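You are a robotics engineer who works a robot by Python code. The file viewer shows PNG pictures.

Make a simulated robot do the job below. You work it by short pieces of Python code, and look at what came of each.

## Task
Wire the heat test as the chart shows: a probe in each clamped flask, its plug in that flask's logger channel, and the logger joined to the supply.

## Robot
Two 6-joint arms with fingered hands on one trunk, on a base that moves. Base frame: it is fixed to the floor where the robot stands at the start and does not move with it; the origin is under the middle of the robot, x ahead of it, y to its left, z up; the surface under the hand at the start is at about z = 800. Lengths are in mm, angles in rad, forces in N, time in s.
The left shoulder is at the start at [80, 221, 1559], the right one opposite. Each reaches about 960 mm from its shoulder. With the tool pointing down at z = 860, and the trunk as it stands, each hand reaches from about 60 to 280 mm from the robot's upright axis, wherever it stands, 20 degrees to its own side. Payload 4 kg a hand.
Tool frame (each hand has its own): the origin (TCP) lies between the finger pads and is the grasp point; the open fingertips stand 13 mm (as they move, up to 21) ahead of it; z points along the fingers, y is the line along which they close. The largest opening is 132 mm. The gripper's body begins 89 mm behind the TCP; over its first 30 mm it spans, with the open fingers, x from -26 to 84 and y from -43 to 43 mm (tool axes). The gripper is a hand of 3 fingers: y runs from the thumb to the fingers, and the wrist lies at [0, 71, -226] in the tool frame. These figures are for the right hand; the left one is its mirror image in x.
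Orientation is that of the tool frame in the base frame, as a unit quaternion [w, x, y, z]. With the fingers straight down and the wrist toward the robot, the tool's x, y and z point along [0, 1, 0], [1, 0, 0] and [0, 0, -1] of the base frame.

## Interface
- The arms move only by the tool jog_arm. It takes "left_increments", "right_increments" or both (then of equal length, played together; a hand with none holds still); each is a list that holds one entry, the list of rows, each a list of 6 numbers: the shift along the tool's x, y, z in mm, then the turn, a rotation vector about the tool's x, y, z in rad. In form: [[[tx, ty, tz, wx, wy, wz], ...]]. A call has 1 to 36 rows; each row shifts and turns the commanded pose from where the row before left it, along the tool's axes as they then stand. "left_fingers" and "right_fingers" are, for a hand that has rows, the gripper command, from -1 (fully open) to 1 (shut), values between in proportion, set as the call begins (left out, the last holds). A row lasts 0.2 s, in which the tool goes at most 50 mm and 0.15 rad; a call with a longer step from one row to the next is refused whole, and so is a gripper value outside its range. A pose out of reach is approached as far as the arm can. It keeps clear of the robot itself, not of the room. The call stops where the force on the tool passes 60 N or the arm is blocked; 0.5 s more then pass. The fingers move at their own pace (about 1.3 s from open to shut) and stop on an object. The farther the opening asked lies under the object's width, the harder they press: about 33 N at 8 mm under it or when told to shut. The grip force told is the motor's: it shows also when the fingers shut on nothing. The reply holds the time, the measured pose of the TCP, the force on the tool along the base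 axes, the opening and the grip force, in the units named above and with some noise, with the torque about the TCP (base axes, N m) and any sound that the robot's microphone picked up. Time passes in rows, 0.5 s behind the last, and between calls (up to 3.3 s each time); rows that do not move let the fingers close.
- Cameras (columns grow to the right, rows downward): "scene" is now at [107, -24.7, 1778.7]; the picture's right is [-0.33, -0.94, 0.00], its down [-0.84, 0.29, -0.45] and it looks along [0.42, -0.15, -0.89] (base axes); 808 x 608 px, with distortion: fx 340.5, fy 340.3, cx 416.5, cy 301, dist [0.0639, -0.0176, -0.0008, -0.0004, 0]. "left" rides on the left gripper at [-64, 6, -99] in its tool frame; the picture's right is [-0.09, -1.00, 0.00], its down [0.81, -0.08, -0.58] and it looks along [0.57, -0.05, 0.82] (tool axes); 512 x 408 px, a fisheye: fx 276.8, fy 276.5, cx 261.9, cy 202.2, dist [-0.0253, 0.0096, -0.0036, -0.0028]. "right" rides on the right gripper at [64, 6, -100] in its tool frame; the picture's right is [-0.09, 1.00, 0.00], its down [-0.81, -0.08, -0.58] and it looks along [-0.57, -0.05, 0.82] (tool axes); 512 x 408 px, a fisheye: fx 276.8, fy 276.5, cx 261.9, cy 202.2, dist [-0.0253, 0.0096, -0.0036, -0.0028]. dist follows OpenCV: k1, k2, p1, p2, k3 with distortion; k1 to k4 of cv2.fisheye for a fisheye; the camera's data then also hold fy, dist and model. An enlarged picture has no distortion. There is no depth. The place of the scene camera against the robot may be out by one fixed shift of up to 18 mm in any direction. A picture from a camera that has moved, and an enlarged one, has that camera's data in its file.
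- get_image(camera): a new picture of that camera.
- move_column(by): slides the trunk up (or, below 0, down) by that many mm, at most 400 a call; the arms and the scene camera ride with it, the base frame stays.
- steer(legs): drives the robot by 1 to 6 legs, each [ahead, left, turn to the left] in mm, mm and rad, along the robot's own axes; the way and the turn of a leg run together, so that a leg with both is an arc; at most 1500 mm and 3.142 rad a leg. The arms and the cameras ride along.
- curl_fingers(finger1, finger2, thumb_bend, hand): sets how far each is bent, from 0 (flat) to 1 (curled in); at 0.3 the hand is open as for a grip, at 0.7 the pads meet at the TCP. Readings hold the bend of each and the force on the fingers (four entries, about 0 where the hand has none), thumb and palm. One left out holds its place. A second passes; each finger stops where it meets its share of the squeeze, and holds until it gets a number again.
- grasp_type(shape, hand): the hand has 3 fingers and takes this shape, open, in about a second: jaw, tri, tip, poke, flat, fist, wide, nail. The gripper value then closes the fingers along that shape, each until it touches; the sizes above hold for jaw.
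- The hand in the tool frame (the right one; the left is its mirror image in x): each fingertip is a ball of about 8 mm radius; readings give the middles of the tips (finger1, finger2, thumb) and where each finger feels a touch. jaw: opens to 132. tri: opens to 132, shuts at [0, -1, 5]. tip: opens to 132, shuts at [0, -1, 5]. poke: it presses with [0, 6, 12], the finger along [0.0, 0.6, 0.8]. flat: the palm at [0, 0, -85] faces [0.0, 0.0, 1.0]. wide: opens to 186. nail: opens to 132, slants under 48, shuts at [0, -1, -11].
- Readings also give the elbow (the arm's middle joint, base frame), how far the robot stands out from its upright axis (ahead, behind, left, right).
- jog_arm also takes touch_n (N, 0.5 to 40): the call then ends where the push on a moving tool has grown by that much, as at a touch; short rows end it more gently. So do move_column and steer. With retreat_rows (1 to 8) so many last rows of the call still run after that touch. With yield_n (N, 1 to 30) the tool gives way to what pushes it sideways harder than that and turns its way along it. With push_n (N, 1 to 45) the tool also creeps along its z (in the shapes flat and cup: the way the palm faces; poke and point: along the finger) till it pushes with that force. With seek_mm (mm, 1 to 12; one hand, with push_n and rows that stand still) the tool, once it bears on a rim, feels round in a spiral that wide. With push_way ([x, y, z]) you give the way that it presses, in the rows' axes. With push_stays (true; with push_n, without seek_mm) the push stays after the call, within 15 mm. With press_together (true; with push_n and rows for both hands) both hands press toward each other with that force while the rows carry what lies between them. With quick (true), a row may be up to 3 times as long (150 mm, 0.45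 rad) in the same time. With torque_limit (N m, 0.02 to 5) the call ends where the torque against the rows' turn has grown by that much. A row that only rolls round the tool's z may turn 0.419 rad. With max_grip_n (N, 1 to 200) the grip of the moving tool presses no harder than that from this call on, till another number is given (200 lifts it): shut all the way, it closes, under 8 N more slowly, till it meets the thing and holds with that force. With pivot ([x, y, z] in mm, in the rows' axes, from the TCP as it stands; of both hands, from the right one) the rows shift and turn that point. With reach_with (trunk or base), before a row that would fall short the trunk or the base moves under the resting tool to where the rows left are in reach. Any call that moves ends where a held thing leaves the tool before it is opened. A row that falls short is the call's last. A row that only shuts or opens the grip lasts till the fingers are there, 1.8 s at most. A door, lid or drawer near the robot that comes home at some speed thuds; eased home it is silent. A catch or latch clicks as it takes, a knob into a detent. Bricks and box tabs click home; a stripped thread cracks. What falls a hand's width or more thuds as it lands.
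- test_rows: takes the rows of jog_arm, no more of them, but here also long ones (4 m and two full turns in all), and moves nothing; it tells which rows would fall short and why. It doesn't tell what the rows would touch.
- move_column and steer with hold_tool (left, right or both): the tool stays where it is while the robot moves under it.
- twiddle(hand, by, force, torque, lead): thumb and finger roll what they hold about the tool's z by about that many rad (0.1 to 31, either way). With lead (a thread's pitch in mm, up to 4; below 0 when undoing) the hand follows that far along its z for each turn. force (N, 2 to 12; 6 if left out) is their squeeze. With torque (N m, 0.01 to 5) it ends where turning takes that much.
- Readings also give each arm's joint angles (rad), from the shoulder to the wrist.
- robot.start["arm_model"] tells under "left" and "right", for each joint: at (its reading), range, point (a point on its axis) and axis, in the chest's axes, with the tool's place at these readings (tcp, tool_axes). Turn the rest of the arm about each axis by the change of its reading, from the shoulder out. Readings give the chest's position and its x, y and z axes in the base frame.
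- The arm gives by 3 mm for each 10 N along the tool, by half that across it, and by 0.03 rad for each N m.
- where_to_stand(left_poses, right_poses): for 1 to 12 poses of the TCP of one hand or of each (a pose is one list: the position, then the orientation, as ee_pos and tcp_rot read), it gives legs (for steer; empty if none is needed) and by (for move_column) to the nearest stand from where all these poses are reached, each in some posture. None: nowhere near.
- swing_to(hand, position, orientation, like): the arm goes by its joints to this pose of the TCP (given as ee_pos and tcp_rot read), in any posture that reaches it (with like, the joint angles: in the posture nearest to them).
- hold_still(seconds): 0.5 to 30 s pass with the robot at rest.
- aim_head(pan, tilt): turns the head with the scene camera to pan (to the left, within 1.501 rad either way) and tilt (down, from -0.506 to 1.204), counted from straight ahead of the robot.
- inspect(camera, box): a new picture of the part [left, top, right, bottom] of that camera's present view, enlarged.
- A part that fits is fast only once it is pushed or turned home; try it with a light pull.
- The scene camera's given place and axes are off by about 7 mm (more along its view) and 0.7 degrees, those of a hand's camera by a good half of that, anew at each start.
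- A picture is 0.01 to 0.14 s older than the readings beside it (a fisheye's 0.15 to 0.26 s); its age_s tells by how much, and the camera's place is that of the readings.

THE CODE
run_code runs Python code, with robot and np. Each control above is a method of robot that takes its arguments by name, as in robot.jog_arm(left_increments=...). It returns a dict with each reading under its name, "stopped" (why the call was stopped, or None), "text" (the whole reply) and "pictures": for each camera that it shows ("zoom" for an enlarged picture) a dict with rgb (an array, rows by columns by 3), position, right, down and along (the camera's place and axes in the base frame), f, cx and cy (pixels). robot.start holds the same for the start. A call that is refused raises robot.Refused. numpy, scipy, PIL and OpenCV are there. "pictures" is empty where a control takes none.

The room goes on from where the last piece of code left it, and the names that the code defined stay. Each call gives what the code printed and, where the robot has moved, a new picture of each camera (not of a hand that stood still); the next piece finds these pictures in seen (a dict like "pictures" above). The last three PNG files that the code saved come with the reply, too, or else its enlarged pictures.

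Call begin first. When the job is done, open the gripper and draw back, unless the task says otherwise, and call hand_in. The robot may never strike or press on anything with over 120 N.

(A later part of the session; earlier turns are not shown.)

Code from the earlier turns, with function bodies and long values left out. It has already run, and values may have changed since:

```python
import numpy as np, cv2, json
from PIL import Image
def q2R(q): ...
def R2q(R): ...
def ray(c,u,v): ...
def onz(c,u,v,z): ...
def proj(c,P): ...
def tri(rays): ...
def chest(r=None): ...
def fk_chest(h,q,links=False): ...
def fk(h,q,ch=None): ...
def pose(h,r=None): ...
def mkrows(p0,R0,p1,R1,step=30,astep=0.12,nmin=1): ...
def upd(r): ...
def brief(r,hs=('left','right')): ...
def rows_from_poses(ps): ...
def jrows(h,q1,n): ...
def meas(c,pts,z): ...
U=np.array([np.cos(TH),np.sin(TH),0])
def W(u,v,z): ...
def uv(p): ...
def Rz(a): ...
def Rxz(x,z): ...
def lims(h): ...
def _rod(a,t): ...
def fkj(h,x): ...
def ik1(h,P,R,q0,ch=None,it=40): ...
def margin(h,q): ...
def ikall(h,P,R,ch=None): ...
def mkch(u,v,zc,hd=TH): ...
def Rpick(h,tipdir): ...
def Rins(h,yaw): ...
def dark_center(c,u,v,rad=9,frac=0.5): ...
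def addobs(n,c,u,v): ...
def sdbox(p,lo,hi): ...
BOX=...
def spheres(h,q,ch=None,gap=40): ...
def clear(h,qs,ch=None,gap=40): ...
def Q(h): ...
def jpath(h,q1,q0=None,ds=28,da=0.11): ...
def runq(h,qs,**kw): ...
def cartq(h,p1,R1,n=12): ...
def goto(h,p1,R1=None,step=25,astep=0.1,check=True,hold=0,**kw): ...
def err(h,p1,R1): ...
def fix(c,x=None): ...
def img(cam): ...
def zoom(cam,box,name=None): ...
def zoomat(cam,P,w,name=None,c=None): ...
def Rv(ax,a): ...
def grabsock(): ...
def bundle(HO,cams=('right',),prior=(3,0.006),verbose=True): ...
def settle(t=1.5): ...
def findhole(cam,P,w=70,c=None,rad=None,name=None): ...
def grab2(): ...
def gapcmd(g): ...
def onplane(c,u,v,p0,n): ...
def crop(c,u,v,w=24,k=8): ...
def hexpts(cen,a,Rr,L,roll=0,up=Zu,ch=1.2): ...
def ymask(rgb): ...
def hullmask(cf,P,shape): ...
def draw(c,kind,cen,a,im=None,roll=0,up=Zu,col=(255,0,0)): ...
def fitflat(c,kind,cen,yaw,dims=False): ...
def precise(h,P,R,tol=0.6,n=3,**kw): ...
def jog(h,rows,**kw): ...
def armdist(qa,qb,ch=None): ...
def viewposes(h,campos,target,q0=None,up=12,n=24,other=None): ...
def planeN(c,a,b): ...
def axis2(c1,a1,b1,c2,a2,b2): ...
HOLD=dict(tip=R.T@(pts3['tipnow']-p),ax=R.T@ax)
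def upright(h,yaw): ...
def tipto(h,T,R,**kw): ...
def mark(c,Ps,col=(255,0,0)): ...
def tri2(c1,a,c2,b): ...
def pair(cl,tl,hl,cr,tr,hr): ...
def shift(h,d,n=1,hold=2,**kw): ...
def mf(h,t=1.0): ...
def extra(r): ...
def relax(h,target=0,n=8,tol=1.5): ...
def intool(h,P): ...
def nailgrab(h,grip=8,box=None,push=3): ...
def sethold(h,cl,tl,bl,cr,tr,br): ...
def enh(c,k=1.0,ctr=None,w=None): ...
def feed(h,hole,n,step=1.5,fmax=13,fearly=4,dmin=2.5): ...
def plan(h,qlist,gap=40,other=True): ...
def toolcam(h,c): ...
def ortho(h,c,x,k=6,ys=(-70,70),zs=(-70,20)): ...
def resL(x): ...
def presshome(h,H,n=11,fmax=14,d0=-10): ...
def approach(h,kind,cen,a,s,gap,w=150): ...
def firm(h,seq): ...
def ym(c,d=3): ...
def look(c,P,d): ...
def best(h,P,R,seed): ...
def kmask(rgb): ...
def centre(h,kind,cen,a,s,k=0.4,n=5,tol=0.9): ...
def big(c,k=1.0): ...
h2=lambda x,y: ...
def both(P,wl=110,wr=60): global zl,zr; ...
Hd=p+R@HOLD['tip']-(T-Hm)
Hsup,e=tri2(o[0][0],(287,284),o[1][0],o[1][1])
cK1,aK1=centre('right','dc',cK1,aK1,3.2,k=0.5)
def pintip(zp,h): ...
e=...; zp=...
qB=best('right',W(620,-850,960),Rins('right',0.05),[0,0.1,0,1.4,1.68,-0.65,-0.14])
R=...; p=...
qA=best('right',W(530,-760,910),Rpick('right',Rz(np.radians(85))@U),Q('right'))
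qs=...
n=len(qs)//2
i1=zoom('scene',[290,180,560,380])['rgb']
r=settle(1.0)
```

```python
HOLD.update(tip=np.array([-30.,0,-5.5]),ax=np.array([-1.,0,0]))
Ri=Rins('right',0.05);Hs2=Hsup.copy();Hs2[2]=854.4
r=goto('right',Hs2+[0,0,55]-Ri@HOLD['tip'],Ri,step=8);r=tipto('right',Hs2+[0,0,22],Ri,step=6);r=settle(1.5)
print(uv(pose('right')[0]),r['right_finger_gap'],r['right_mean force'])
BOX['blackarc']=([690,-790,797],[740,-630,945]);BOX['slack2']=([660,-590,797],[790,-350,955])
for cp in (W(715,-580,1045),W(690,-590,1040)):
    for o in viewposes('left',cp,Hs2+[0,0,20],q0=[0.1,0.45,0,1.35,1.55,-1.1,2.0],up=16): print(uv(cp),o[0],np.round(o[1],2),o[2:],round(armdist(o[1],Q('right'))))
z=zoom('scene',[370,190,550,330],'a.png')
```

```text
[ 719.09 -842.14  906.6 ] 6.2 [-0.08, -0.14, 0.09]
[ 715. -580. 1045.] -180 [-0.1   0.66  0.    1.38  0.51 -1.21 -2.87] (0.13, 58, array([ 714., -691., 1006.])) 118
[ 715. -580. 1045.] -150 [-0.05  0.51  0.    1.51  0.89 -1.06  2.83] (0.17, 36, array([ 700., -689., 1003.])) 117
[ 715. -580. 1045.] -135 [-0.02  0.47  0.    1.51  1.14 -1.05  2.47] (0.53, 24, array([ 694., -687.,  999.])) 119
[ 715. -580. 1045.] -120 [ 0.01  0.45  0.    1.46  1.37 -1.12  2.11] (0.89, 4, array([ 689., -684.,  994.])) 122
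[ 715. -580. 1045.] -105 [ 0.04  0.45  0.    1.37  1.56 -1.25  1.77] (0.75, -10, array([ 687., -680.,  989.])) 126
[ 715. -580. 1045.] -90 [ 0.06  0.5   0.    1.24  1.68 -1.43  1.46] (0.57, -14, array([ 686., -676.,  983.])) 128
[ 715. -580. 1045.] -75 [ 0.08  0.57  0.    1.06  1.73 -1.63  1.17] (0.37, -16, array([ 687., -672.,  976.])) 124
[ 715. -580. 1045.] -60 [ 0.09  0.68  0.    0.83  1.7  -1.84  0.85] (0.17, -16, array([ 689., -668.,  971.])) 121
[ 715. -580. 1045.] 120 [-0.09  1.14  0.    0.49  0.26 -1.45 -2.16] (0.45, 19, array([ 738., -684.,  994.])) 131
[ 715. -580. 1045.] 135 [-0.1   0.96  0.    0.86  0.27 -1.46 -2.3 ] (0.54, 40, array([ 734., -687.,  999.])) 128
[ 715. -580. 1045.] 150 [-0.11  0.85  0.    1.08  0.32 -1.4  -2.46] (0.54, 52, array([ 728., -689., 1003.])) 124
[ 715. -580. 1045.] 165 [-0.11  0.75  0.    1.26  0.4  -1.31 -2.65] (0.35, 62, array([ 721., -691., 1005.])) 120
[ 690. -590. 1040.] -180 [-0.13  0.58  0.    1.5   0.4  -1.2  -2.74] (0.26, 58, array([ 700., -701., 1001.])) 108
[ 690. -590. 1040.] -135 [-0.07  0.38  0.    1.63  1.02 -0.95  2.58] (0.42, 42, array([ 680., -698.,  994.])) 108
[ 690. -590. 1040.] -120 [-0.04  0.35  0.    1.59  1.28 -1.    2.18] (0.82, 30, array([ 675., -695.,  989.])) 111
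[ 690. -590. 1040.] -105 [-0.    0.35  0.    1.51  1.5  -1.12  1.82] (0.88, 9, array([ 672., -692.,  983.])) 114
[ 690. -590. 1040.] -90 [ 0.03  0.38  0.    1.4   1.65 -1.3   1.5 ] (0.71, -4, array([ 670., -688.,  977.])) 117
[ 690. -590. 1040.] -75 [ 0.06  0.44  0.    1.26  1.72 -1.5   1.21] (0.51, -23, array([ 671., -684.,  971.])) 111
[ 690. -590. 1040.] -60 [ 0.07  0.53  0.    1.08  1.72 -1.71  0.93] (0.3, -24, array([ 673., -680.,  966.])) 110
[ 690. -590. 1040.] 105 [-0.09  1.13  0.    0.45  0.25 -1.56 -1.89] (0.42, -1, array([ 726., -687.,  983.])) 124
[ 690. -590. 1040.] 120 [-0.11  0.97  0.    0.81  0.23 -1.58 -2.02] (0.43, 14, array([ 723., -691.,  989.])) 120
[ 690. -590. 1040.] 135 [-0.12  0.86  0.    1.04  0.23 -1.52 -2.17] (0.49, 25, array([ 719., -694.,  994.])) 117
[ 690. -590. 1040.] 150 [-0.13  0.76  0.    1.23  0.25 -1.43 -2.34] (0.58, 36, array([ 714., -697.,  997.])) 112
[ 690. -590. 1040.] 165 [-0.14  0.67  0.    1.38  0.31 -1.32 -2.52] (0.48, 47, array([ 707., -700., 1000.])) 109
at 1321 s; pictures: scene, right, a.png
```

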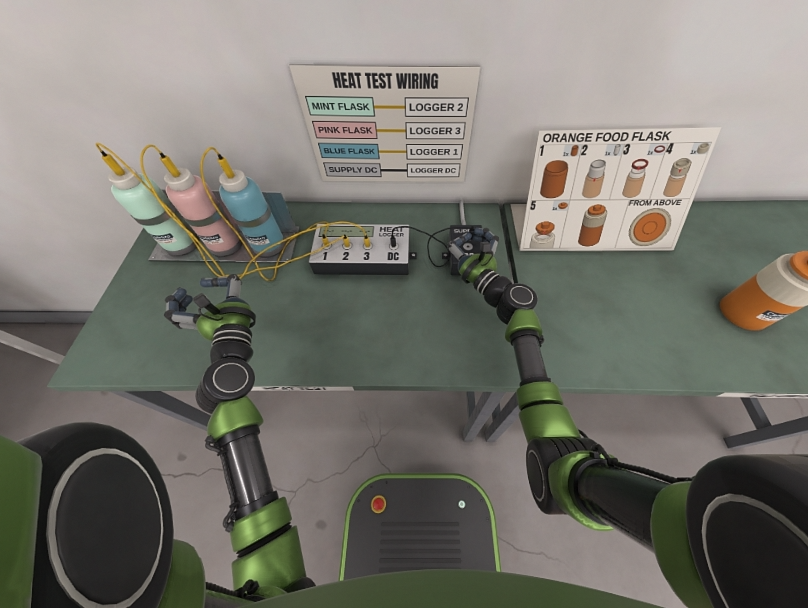

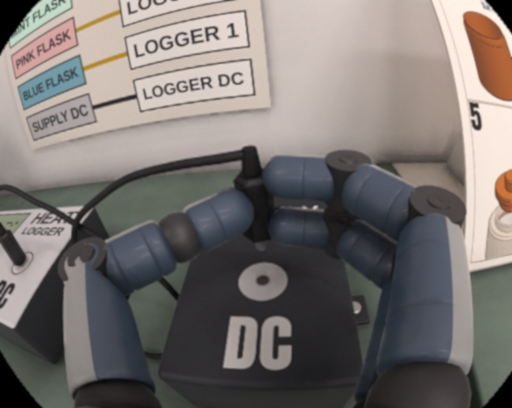

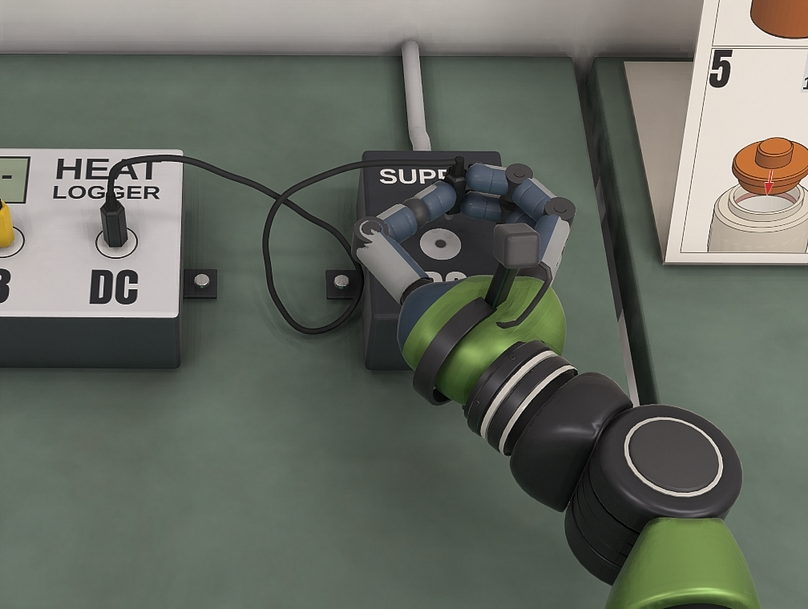

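```python
qv=[o for o in viewposes('left',W(700,-590,1042),Hs2+[0,0,20],q0=[0.1,0.45,0,1.35,1.55,-1.1,2.0],up=16) if o[0]==-135][0][1]
qm=qv.copy();qm[1]=0.05;qm[3]=2.1;qm[0]=0.1;print(uv(fk('left',qm)[0]))
qs=plan('left',[qm,qv],gap=130);c_=clear('left',qs,gap=130)
assert min(v[0] for v in c_.values())>25
r=runq('left',qs,left_fingers=-1.0);r=settle(1.5);print(extra(r),uv(pose('left')[0]))
zl=zoomat('left',Hs2+[0,0,35],85);zr=zoomat('right',Hs2+[0,0,35],170)
Image.fromarray(big(zl)).save('a.png');Image.fromarray(big(zr)).save('b.png')
```

```text
[ 577.46 -610.66 1017.83]
26 rows; clear {'slack': (52, 'f2', 10), 'slack2': (43, 'k2', 25), 'blackarc': (35, 'f2', 25)} arms 129 margin 0.41
[] [ 688.68 -698.19  990.7 ]
at 1328 s; pictures: scene, left, a.png, b.png
```

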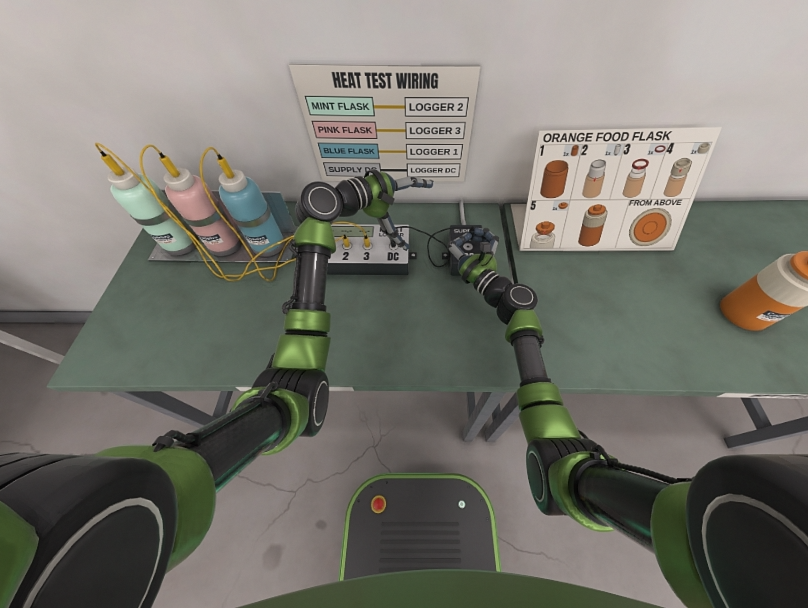

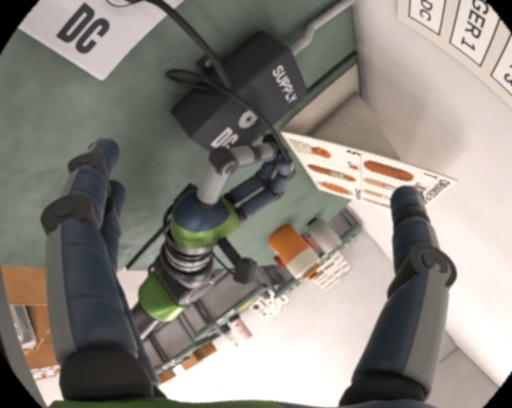

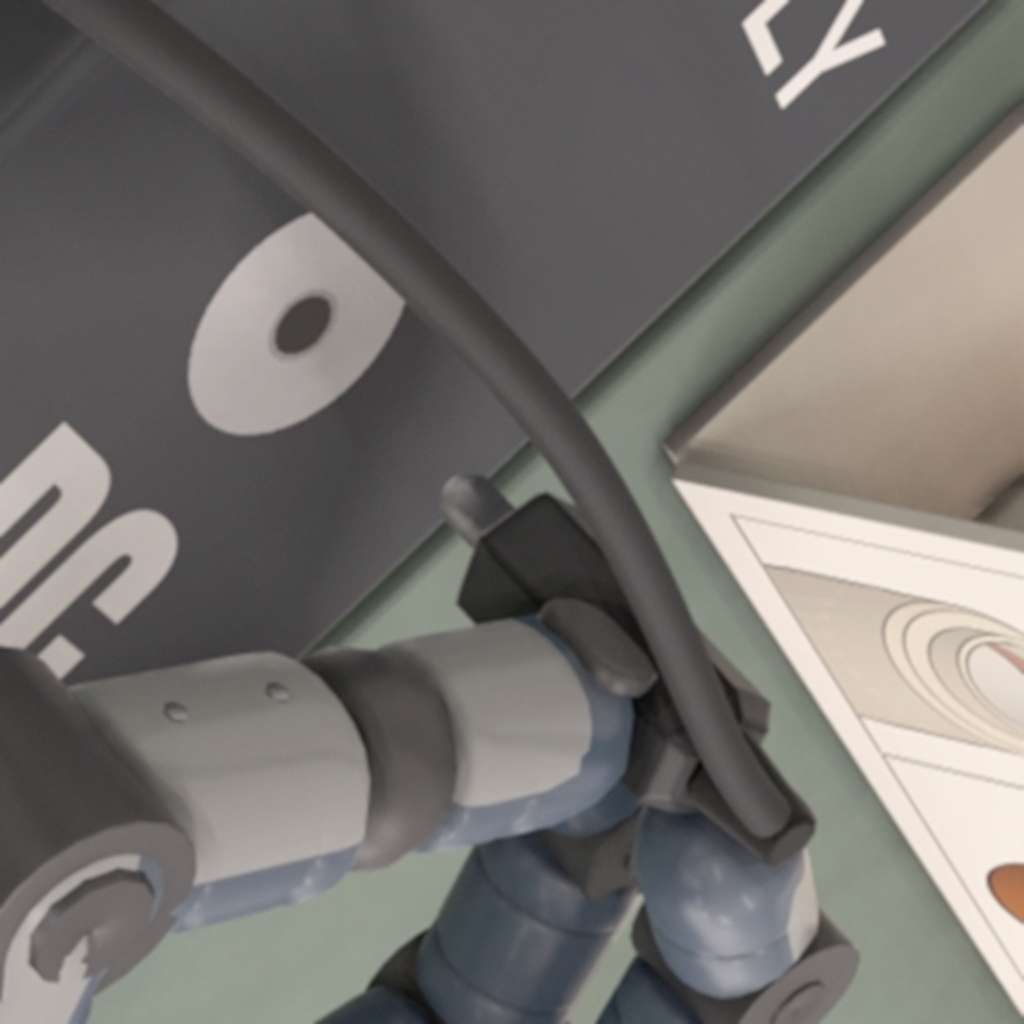

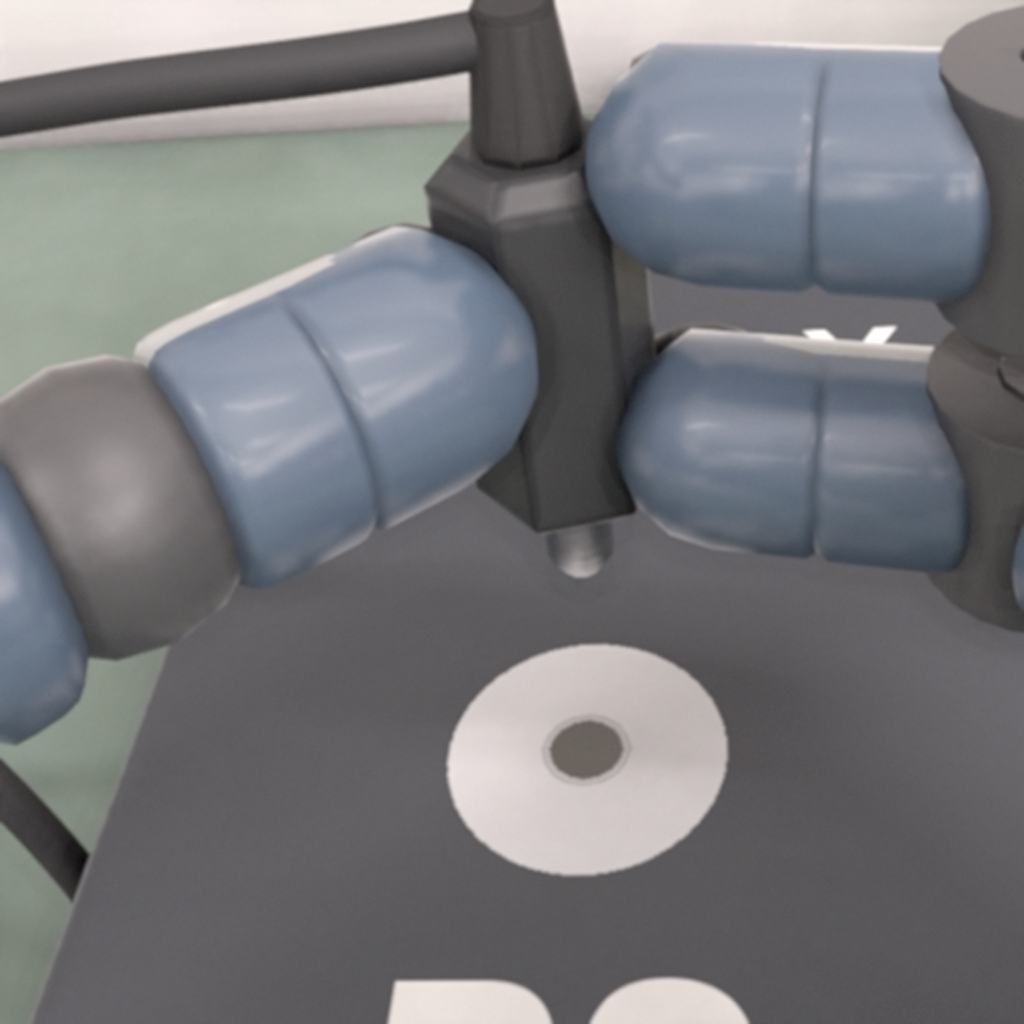

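```python
sethold('right',zl,h2(454,485),h2(790,839),zr,h2(582,571),h2(510,6))
T,Hs2=pair(zl,h2(454,485),h2(303,325),zr,h2(582,571),h2(586,750))
Ri=upright('right',0.05);print(np.round([uv(Ri[:,i]) for i in range(3)],3))
r=tipto('right',Hs2+[0,0,7.5],Ri,step=4);r=settle(1.5)
both(Hs2+[0,0,8],60,110);p,R=pose('right');print(uv(p+R@HOLD['tip']-Hs2))
```

```text
tip [-26.53   2.35  -7.72] [0.4 0.4] back [22.68  2.55 -7.86] [0.4 0.4] ax [-100.     -0.36    0.12] len 49.21465389156223
tip [ 711.7  -844.92  879.94] [0.4 0.4] hole [ 711.96 -842.91  857.19] [0.6 0.6] tip-hole [-0.26 -2.01 22.75]
[[ 0.    0.    1.  ]
 [ 0.05 -1.    0.  ]
 [ 1.    0.05 -0.  ]]
[ 0.43 -0.37  7.39]
at 1333 s; pictures: scene, right, a.png, b.png
```

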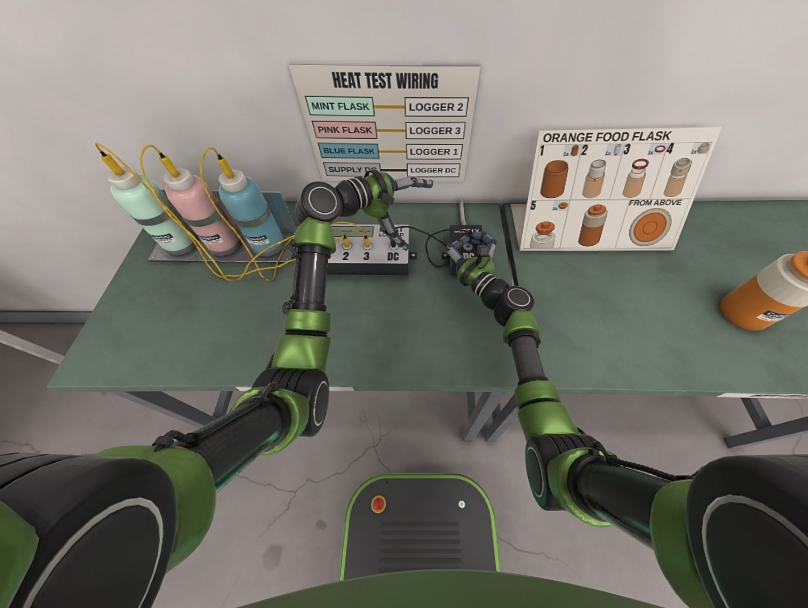

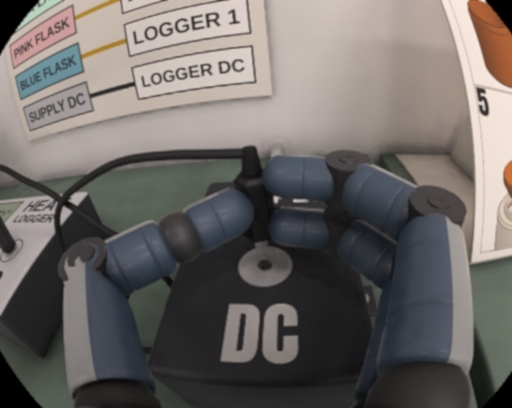

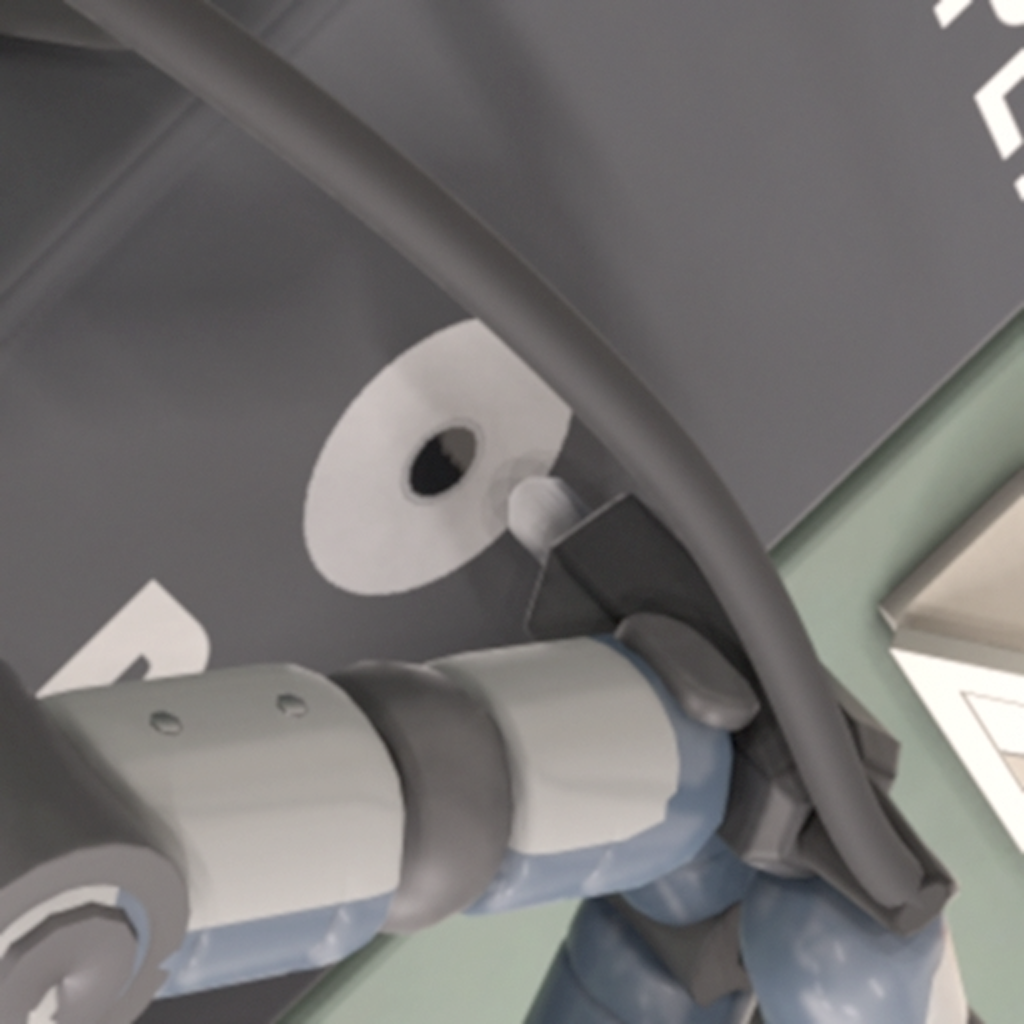

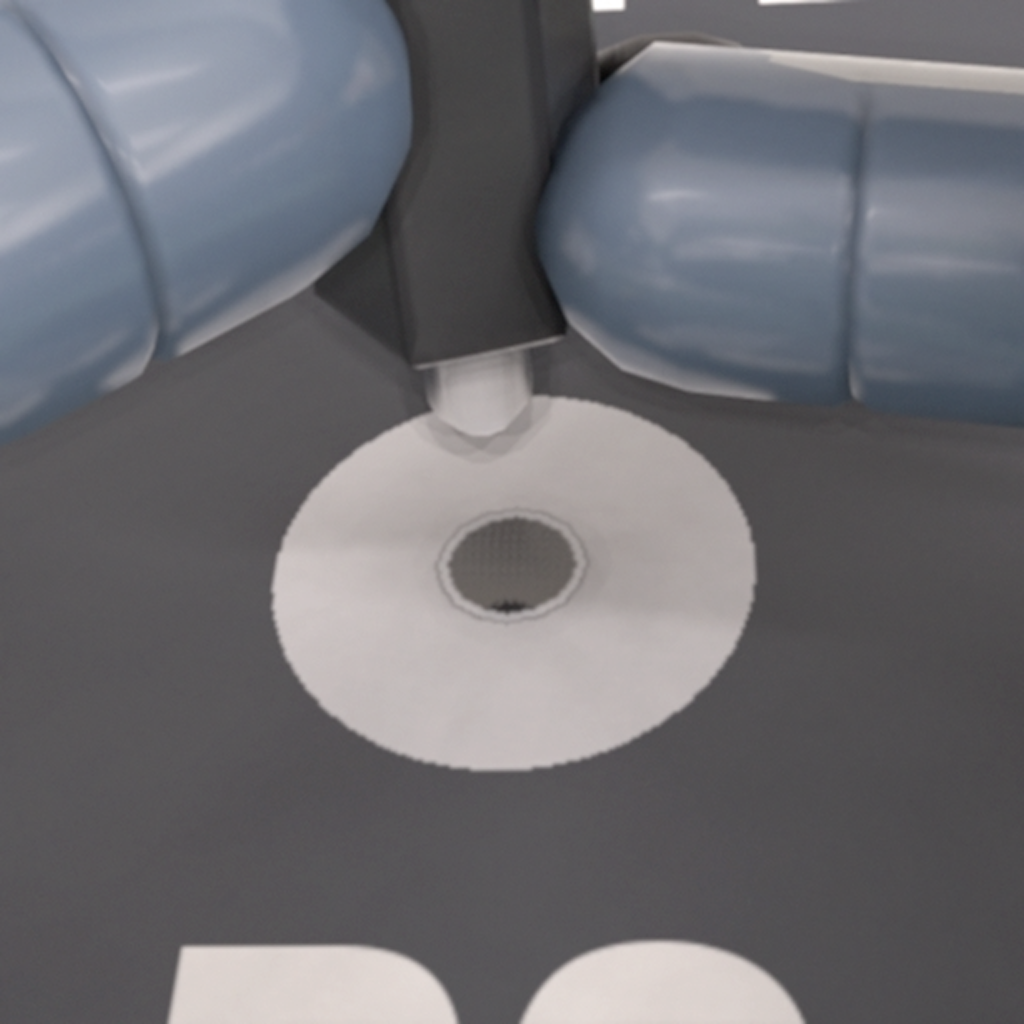

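```python
T,Hm=pair(zl,h2(521,489),h2(443,461),zr,h2(482,426),h2(512,566))
p,R=pose('right');Hs2=p+R@HOLD['tip']-(T-Hm);print(uv(Hs2))
r=tipto('right',Hs2+[0,0,3],Ri,step=2,n=2);r=settle(1.5)
both(Hs2+[0,0,5],45,90);p,R=pose('right');print(uv(p+R@HOLD['tip']-Hs2),r['right_mean force'])
```

```text
tip [ 714.81 -840.95  865.63] [0.8 0.8] hole [ 712.15 -841.93  858.1 ] [0.9 0.9] tip-hole [2.67 0.98 7.54]
[ 709.72 -844.26  857.05]
[0.54 0.03 2.44] [-0.07, 0.02, -0.21]
at 1335 s; pictures: scene, right, a.png, b.png
```

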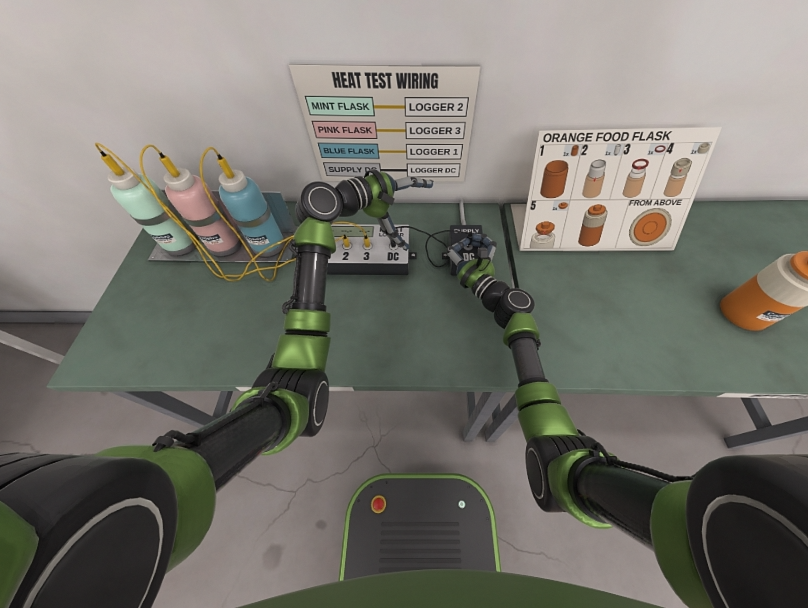

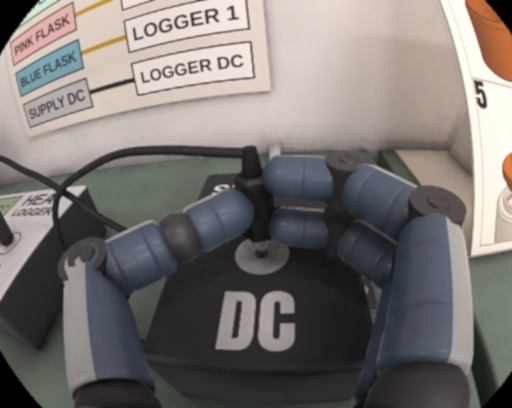

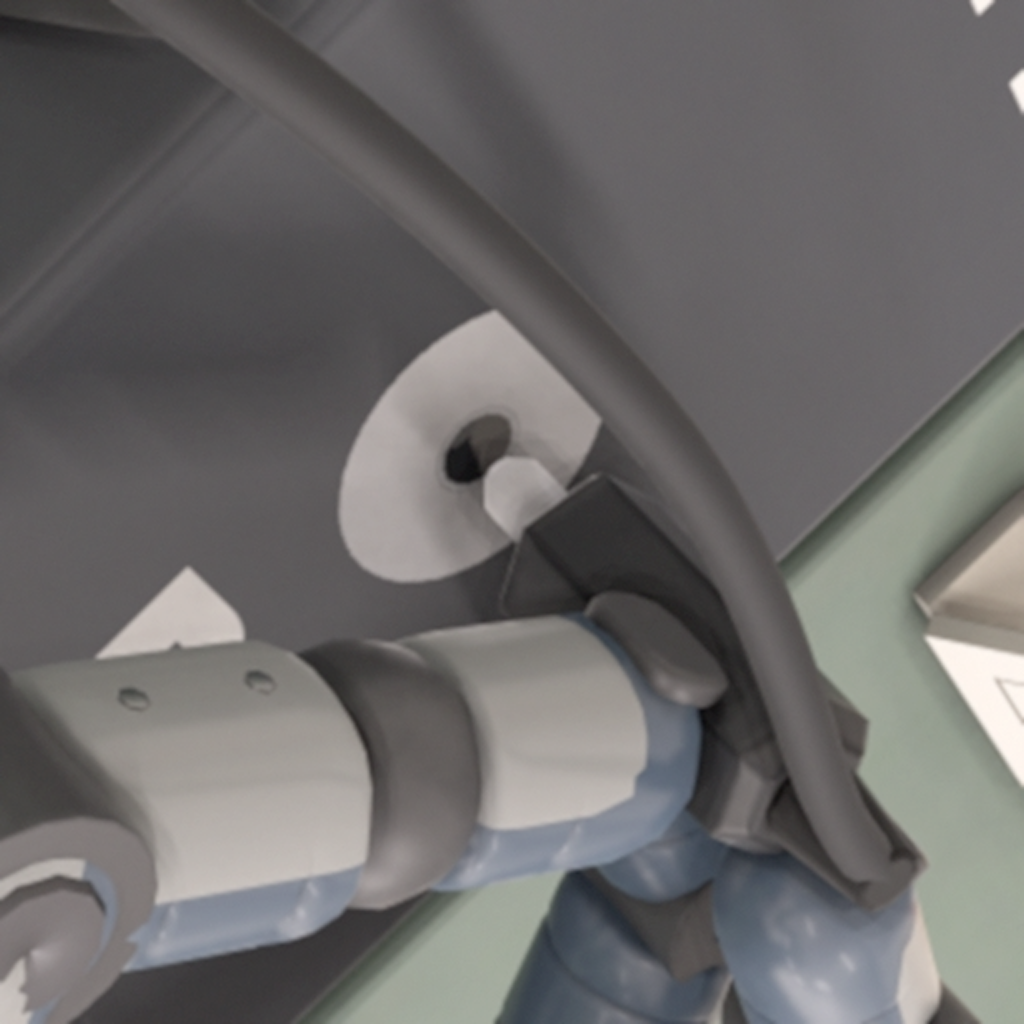

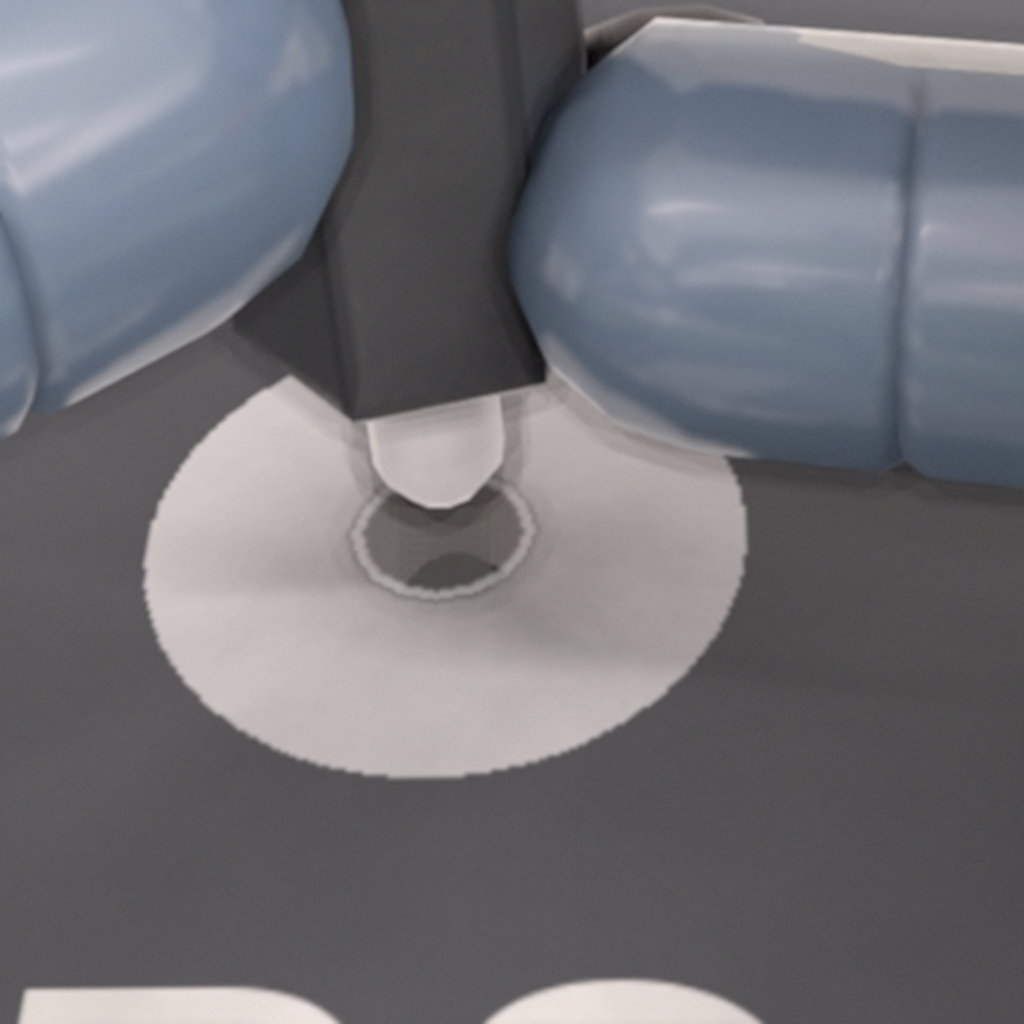

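```python
T,Hm=pair(zl,h2(497,470),h2(477,449),zr,h2(441,495),h2(443,534))
p,R=pose('right');Hs2=p+R@HOLD['tip']-(T-Hm);print(uv(Hs2))
d=T-Hm;d[2]=0
if np.linalg.norm(d)>0.6: r=shift('right',-d*0.7+[0,0,-0.5],1)
feed('right',Hs2,16,step=1.3,fmax=11.5)
r=settle(0.5);both(Hs2+[0,0,10],60,130);print(uv(pose('right')[0]-Hs2))
```

```text
tip [ 711.48 -841.46  860.44] [0.1 0.1] hole [ 711.55 -841.27  858.  ] [0.2 0.2] tip-hole [-0.07 -0.19  2.44]
[ 710.33 -844.04  857.04]
tip [0.25 0.12 2.54] F [0.2  0.07 0.25] gap 6.2 [5.8, 5.7, 0.0, 0.1, 10.4, 0.0] []
tip [-0.24  1.45  0.64] F [ 0.02 -0.09 -0.27] gap 6.2 [5.7, 5.7, 0.0, 0.0, 10.3, 0.0] []
tip [-0.76  0.26 -0.46] F [ 0.28 -0.   -0.35] gap 6.3 [5.5, 5.5, 0.0, 0.0, 9.5, 0.0] []
tip [-0.06  0.44 -1.36] F [-0.15  0.16  0.48] gap 6.2 [5.8, 5.4, 0.0, 0.0, 9.9, 0.1] []
tip [-0.24 -0.66 -2.26] F [-0.66 -0.12  2.84] gap 6.2 [5.6, 5.6, 0.0, 0.0, 9.8, 0.1] []
tip [ 1.07  0.36 -2.96] F [-0.17  0.07  3.73] gap 6.2 [5.7, 5.8, 0.0, 0.1, 9.8, 0.0] []
tip [ 1.11  0.43 -3.96] F [-1.18 -0.15  4.13] gap 6.2 [5.7, 5.5, 0.1, 0.0, 10.3, 0.0] []
tip [ 0.13  0.69 -4.36] F [-0.59 -0.27  5.99] gap 5.9 [5.2, 5.4, 0.0, 0.0, 9.5, 0.1] []
tip [ 0.92 -0.13 -5.36] F [-0.95 -0.15  6.55] gap 5.3 [5.7, 5.0, 0.0, 0.1, 10.0, 0.0] []
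tip [ 0.91 -0.45 -5.46] F [-0.78  0.81  7.  ] gap 5.3 [5.7, 5.1, 0.1, 0.0, 10.8, 0.0] []
tip [ 0.65  0.59 -6.58] F [-1.28 -0.43  8.19] gap 5.6 [5.4, 5.2, 0.0, 0.0, 10.3, 0.1] []
tip [ 0.46  0.65 -7.08] F [-1.13 -0.39  8.88] gap 5.6 [5.4, 5.4, 0.1, 0.0, 10.4, 0.0] []
tip [ 0.38 -0.43 -8.26] F [-1.82 -0.29 10.02] gap 5.6 [5.5, 5.7, 0.0, 0.0, 10.6, 0.1] []
tip [ 0.4  -0.45 -8.44] F [-2.09 -0.27 10.98] gap 5.5 [5.6, 6.3, 0.0, 0.0, 11.2, 0.0] []
tip [  0.63  -0.43 -10.83] F [-2.72 -0.59 13.68] gap 5.6 [5.1, 10.4, 0.0, 0.0, 11.7, 0.1] []
[ 8.26  2.6  15.66]
at 1355 s; pictures: scene, right, a.png, b.png
```

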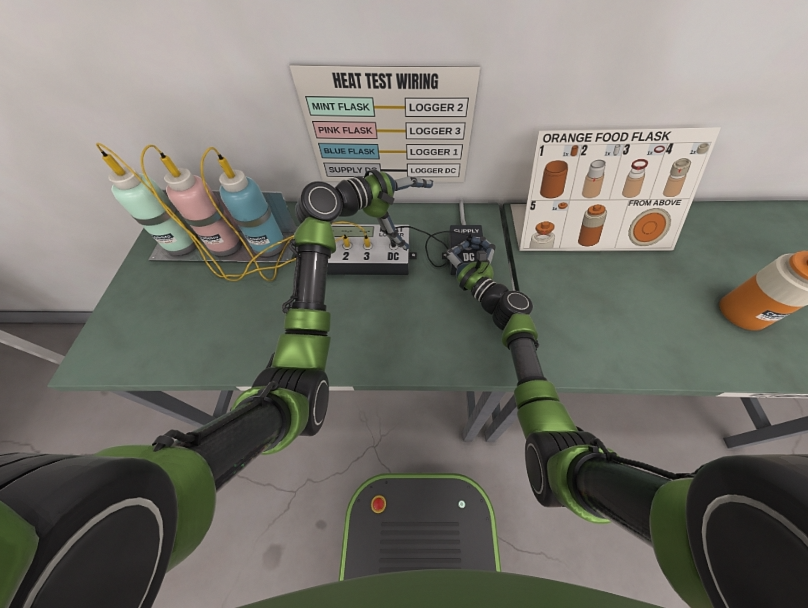

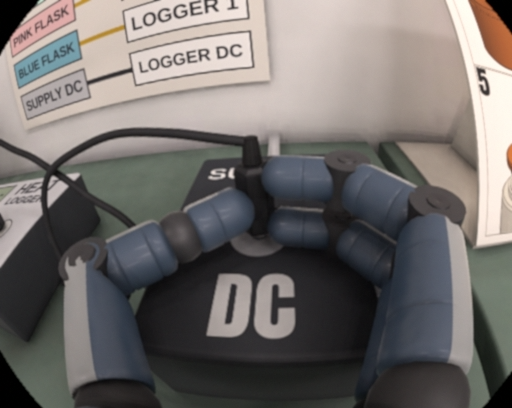

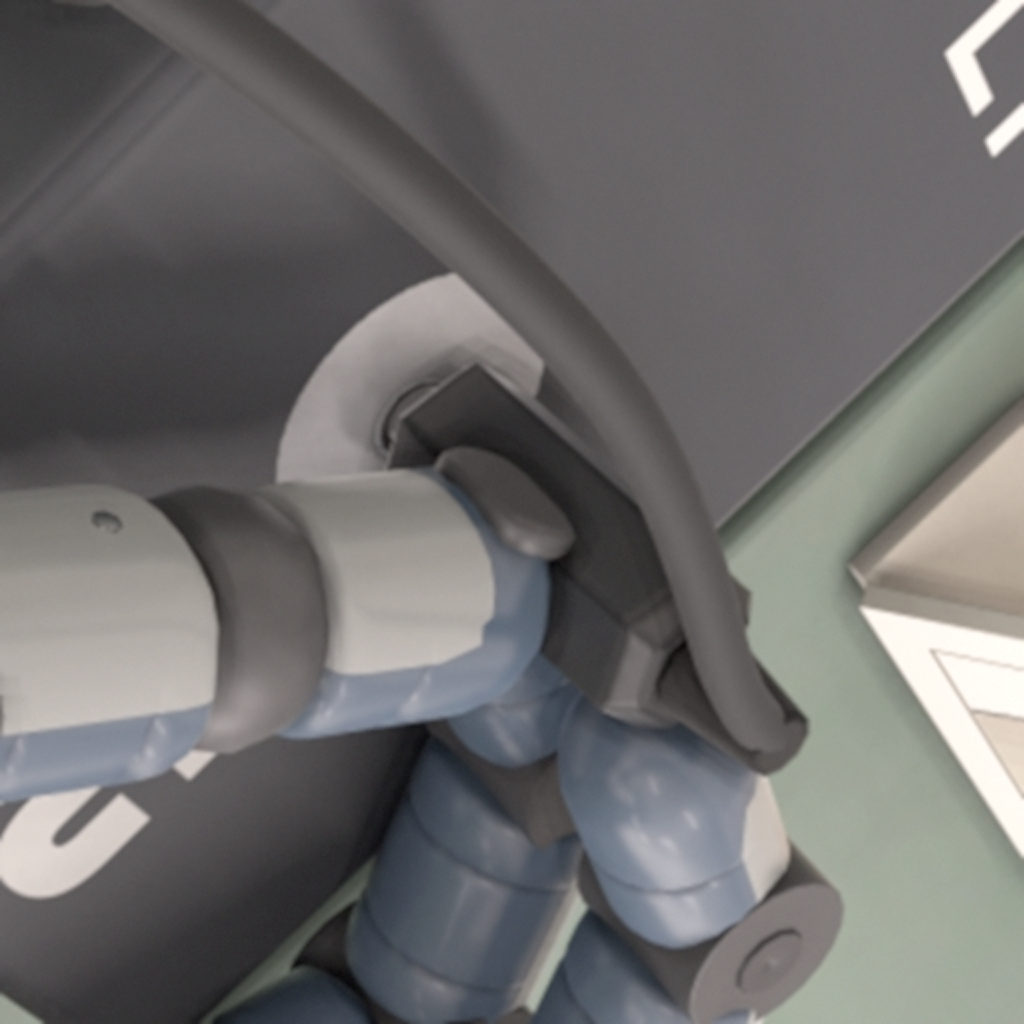

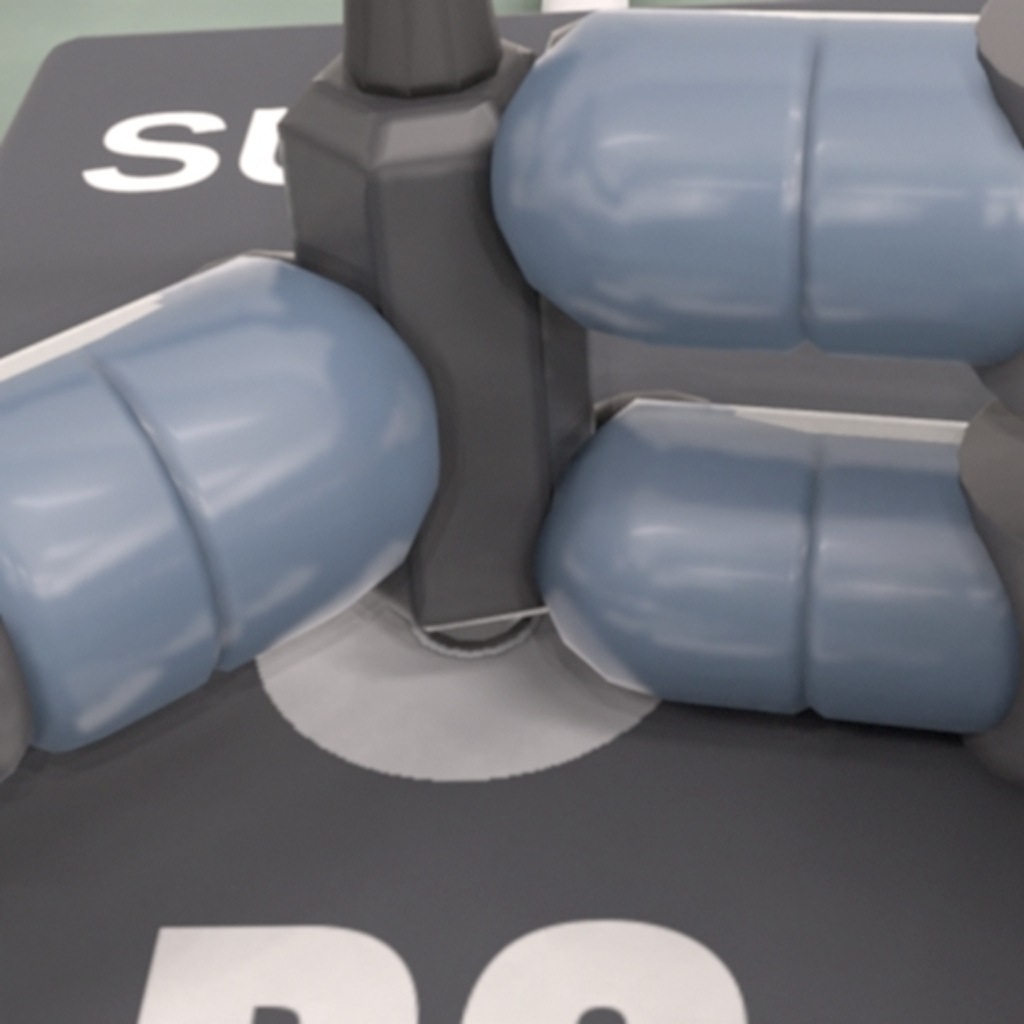

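```python
F=relax('right',2)
p0,_=pose('right');print(uv(p0))
r=jog('right',[[0]*6]*6,right_fingers=gapcmd(15));r=settle(1.5);print(r['right_finger_gap'],r['right_finger forces'],r['right_mean force'],extra(r),uv(pose('right')[0]))
z1=zoomat('right',Hs2+[0,0,13],150);y1=zoomat('left',Hs2+[0,0,13],70)
Image.fromarray(np.hstack([z1['rgb'],y1['rgb']])).save('a.png')
```

```text
relax F [-0.82 -0.11  3.3 ] [ 718.37 -841.47  873.  ]
[ 718.37 -841.47  873.  ]
14.9 [0.0, 3.3, 0.1, 0.1, 0.1, 0.0] [0.06, 0.44, 3.23] [] [ 718.41 -841.06  873.  ]
at 1362 s; pictures: scene, right, a.png
```

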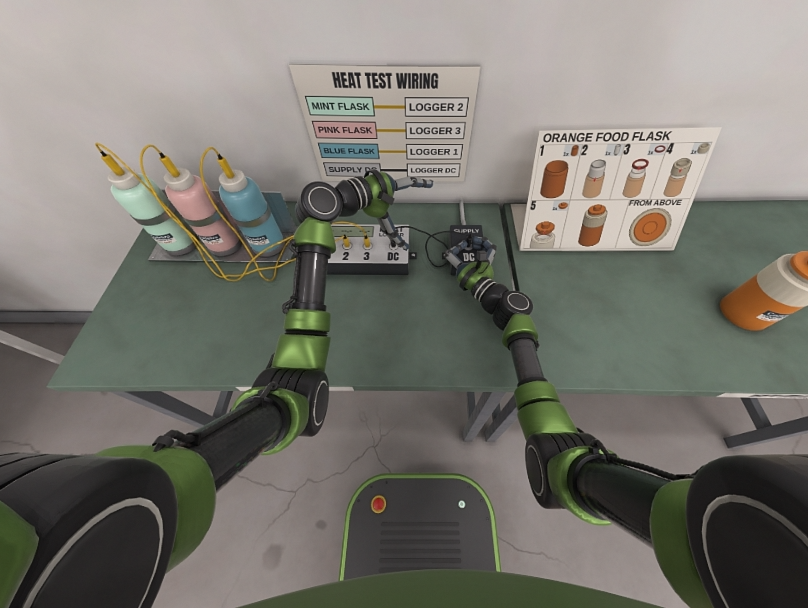

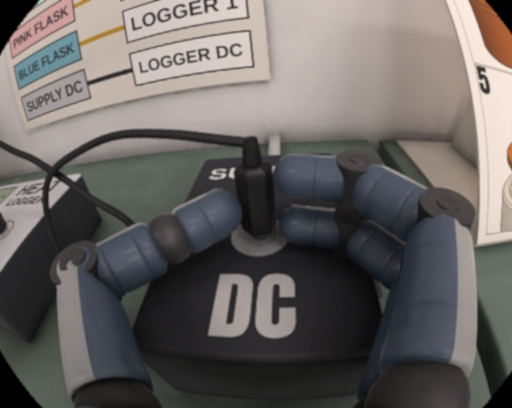

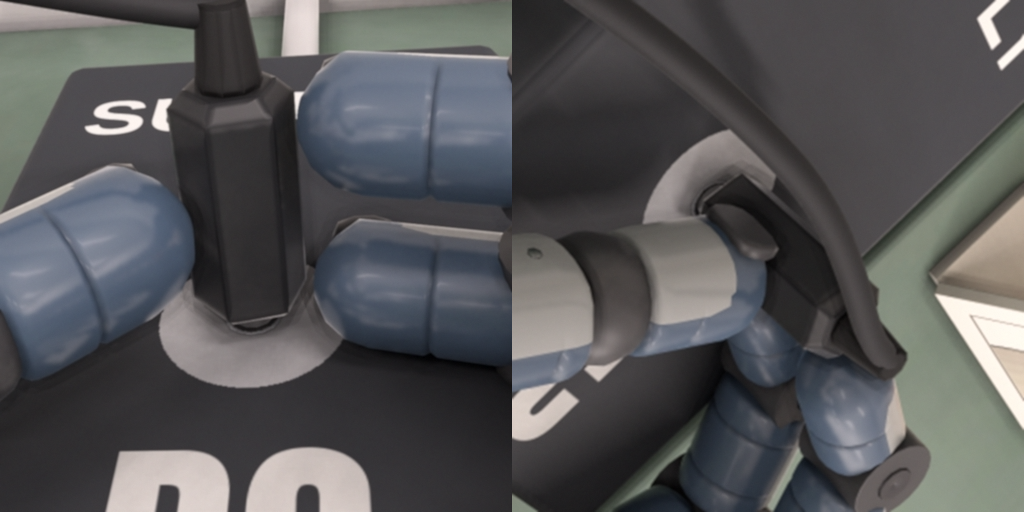

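```python
Hs2[2]=853.0
r=jog('right',[[0]*6]*5,right_fingers=gapcmd(21))
P=p0+[0,0,7.0]+Ri[:,2]*0.5
r=precise('right',P,Ri,step=2.5,n=2);r=settle(1.5);print(uv(pose('right')[0]-p0),r['right_finger_gap'],r['right_finger forces'],r['right_fingertips'])
z1=zoomat('right',Hs2+[0,0,15],150);y1=zoomat('left',Hs2+[0,0,15],70)
Image.fromarray(np.hstack([z1['rgb'],y1['rgb']])).save('a.png')
```

```text
[2.81 1.66 8.1 ] 22.0 [0.1, 0.0, 0.0, 0.0, 0.0, 0.0] [[11.1, 18.7, -11.3], [-12.2, 19.3, -10.4], [0.3, -19.4, -11.4]]
at 1366 s; pictures: scene, right, a.png
```

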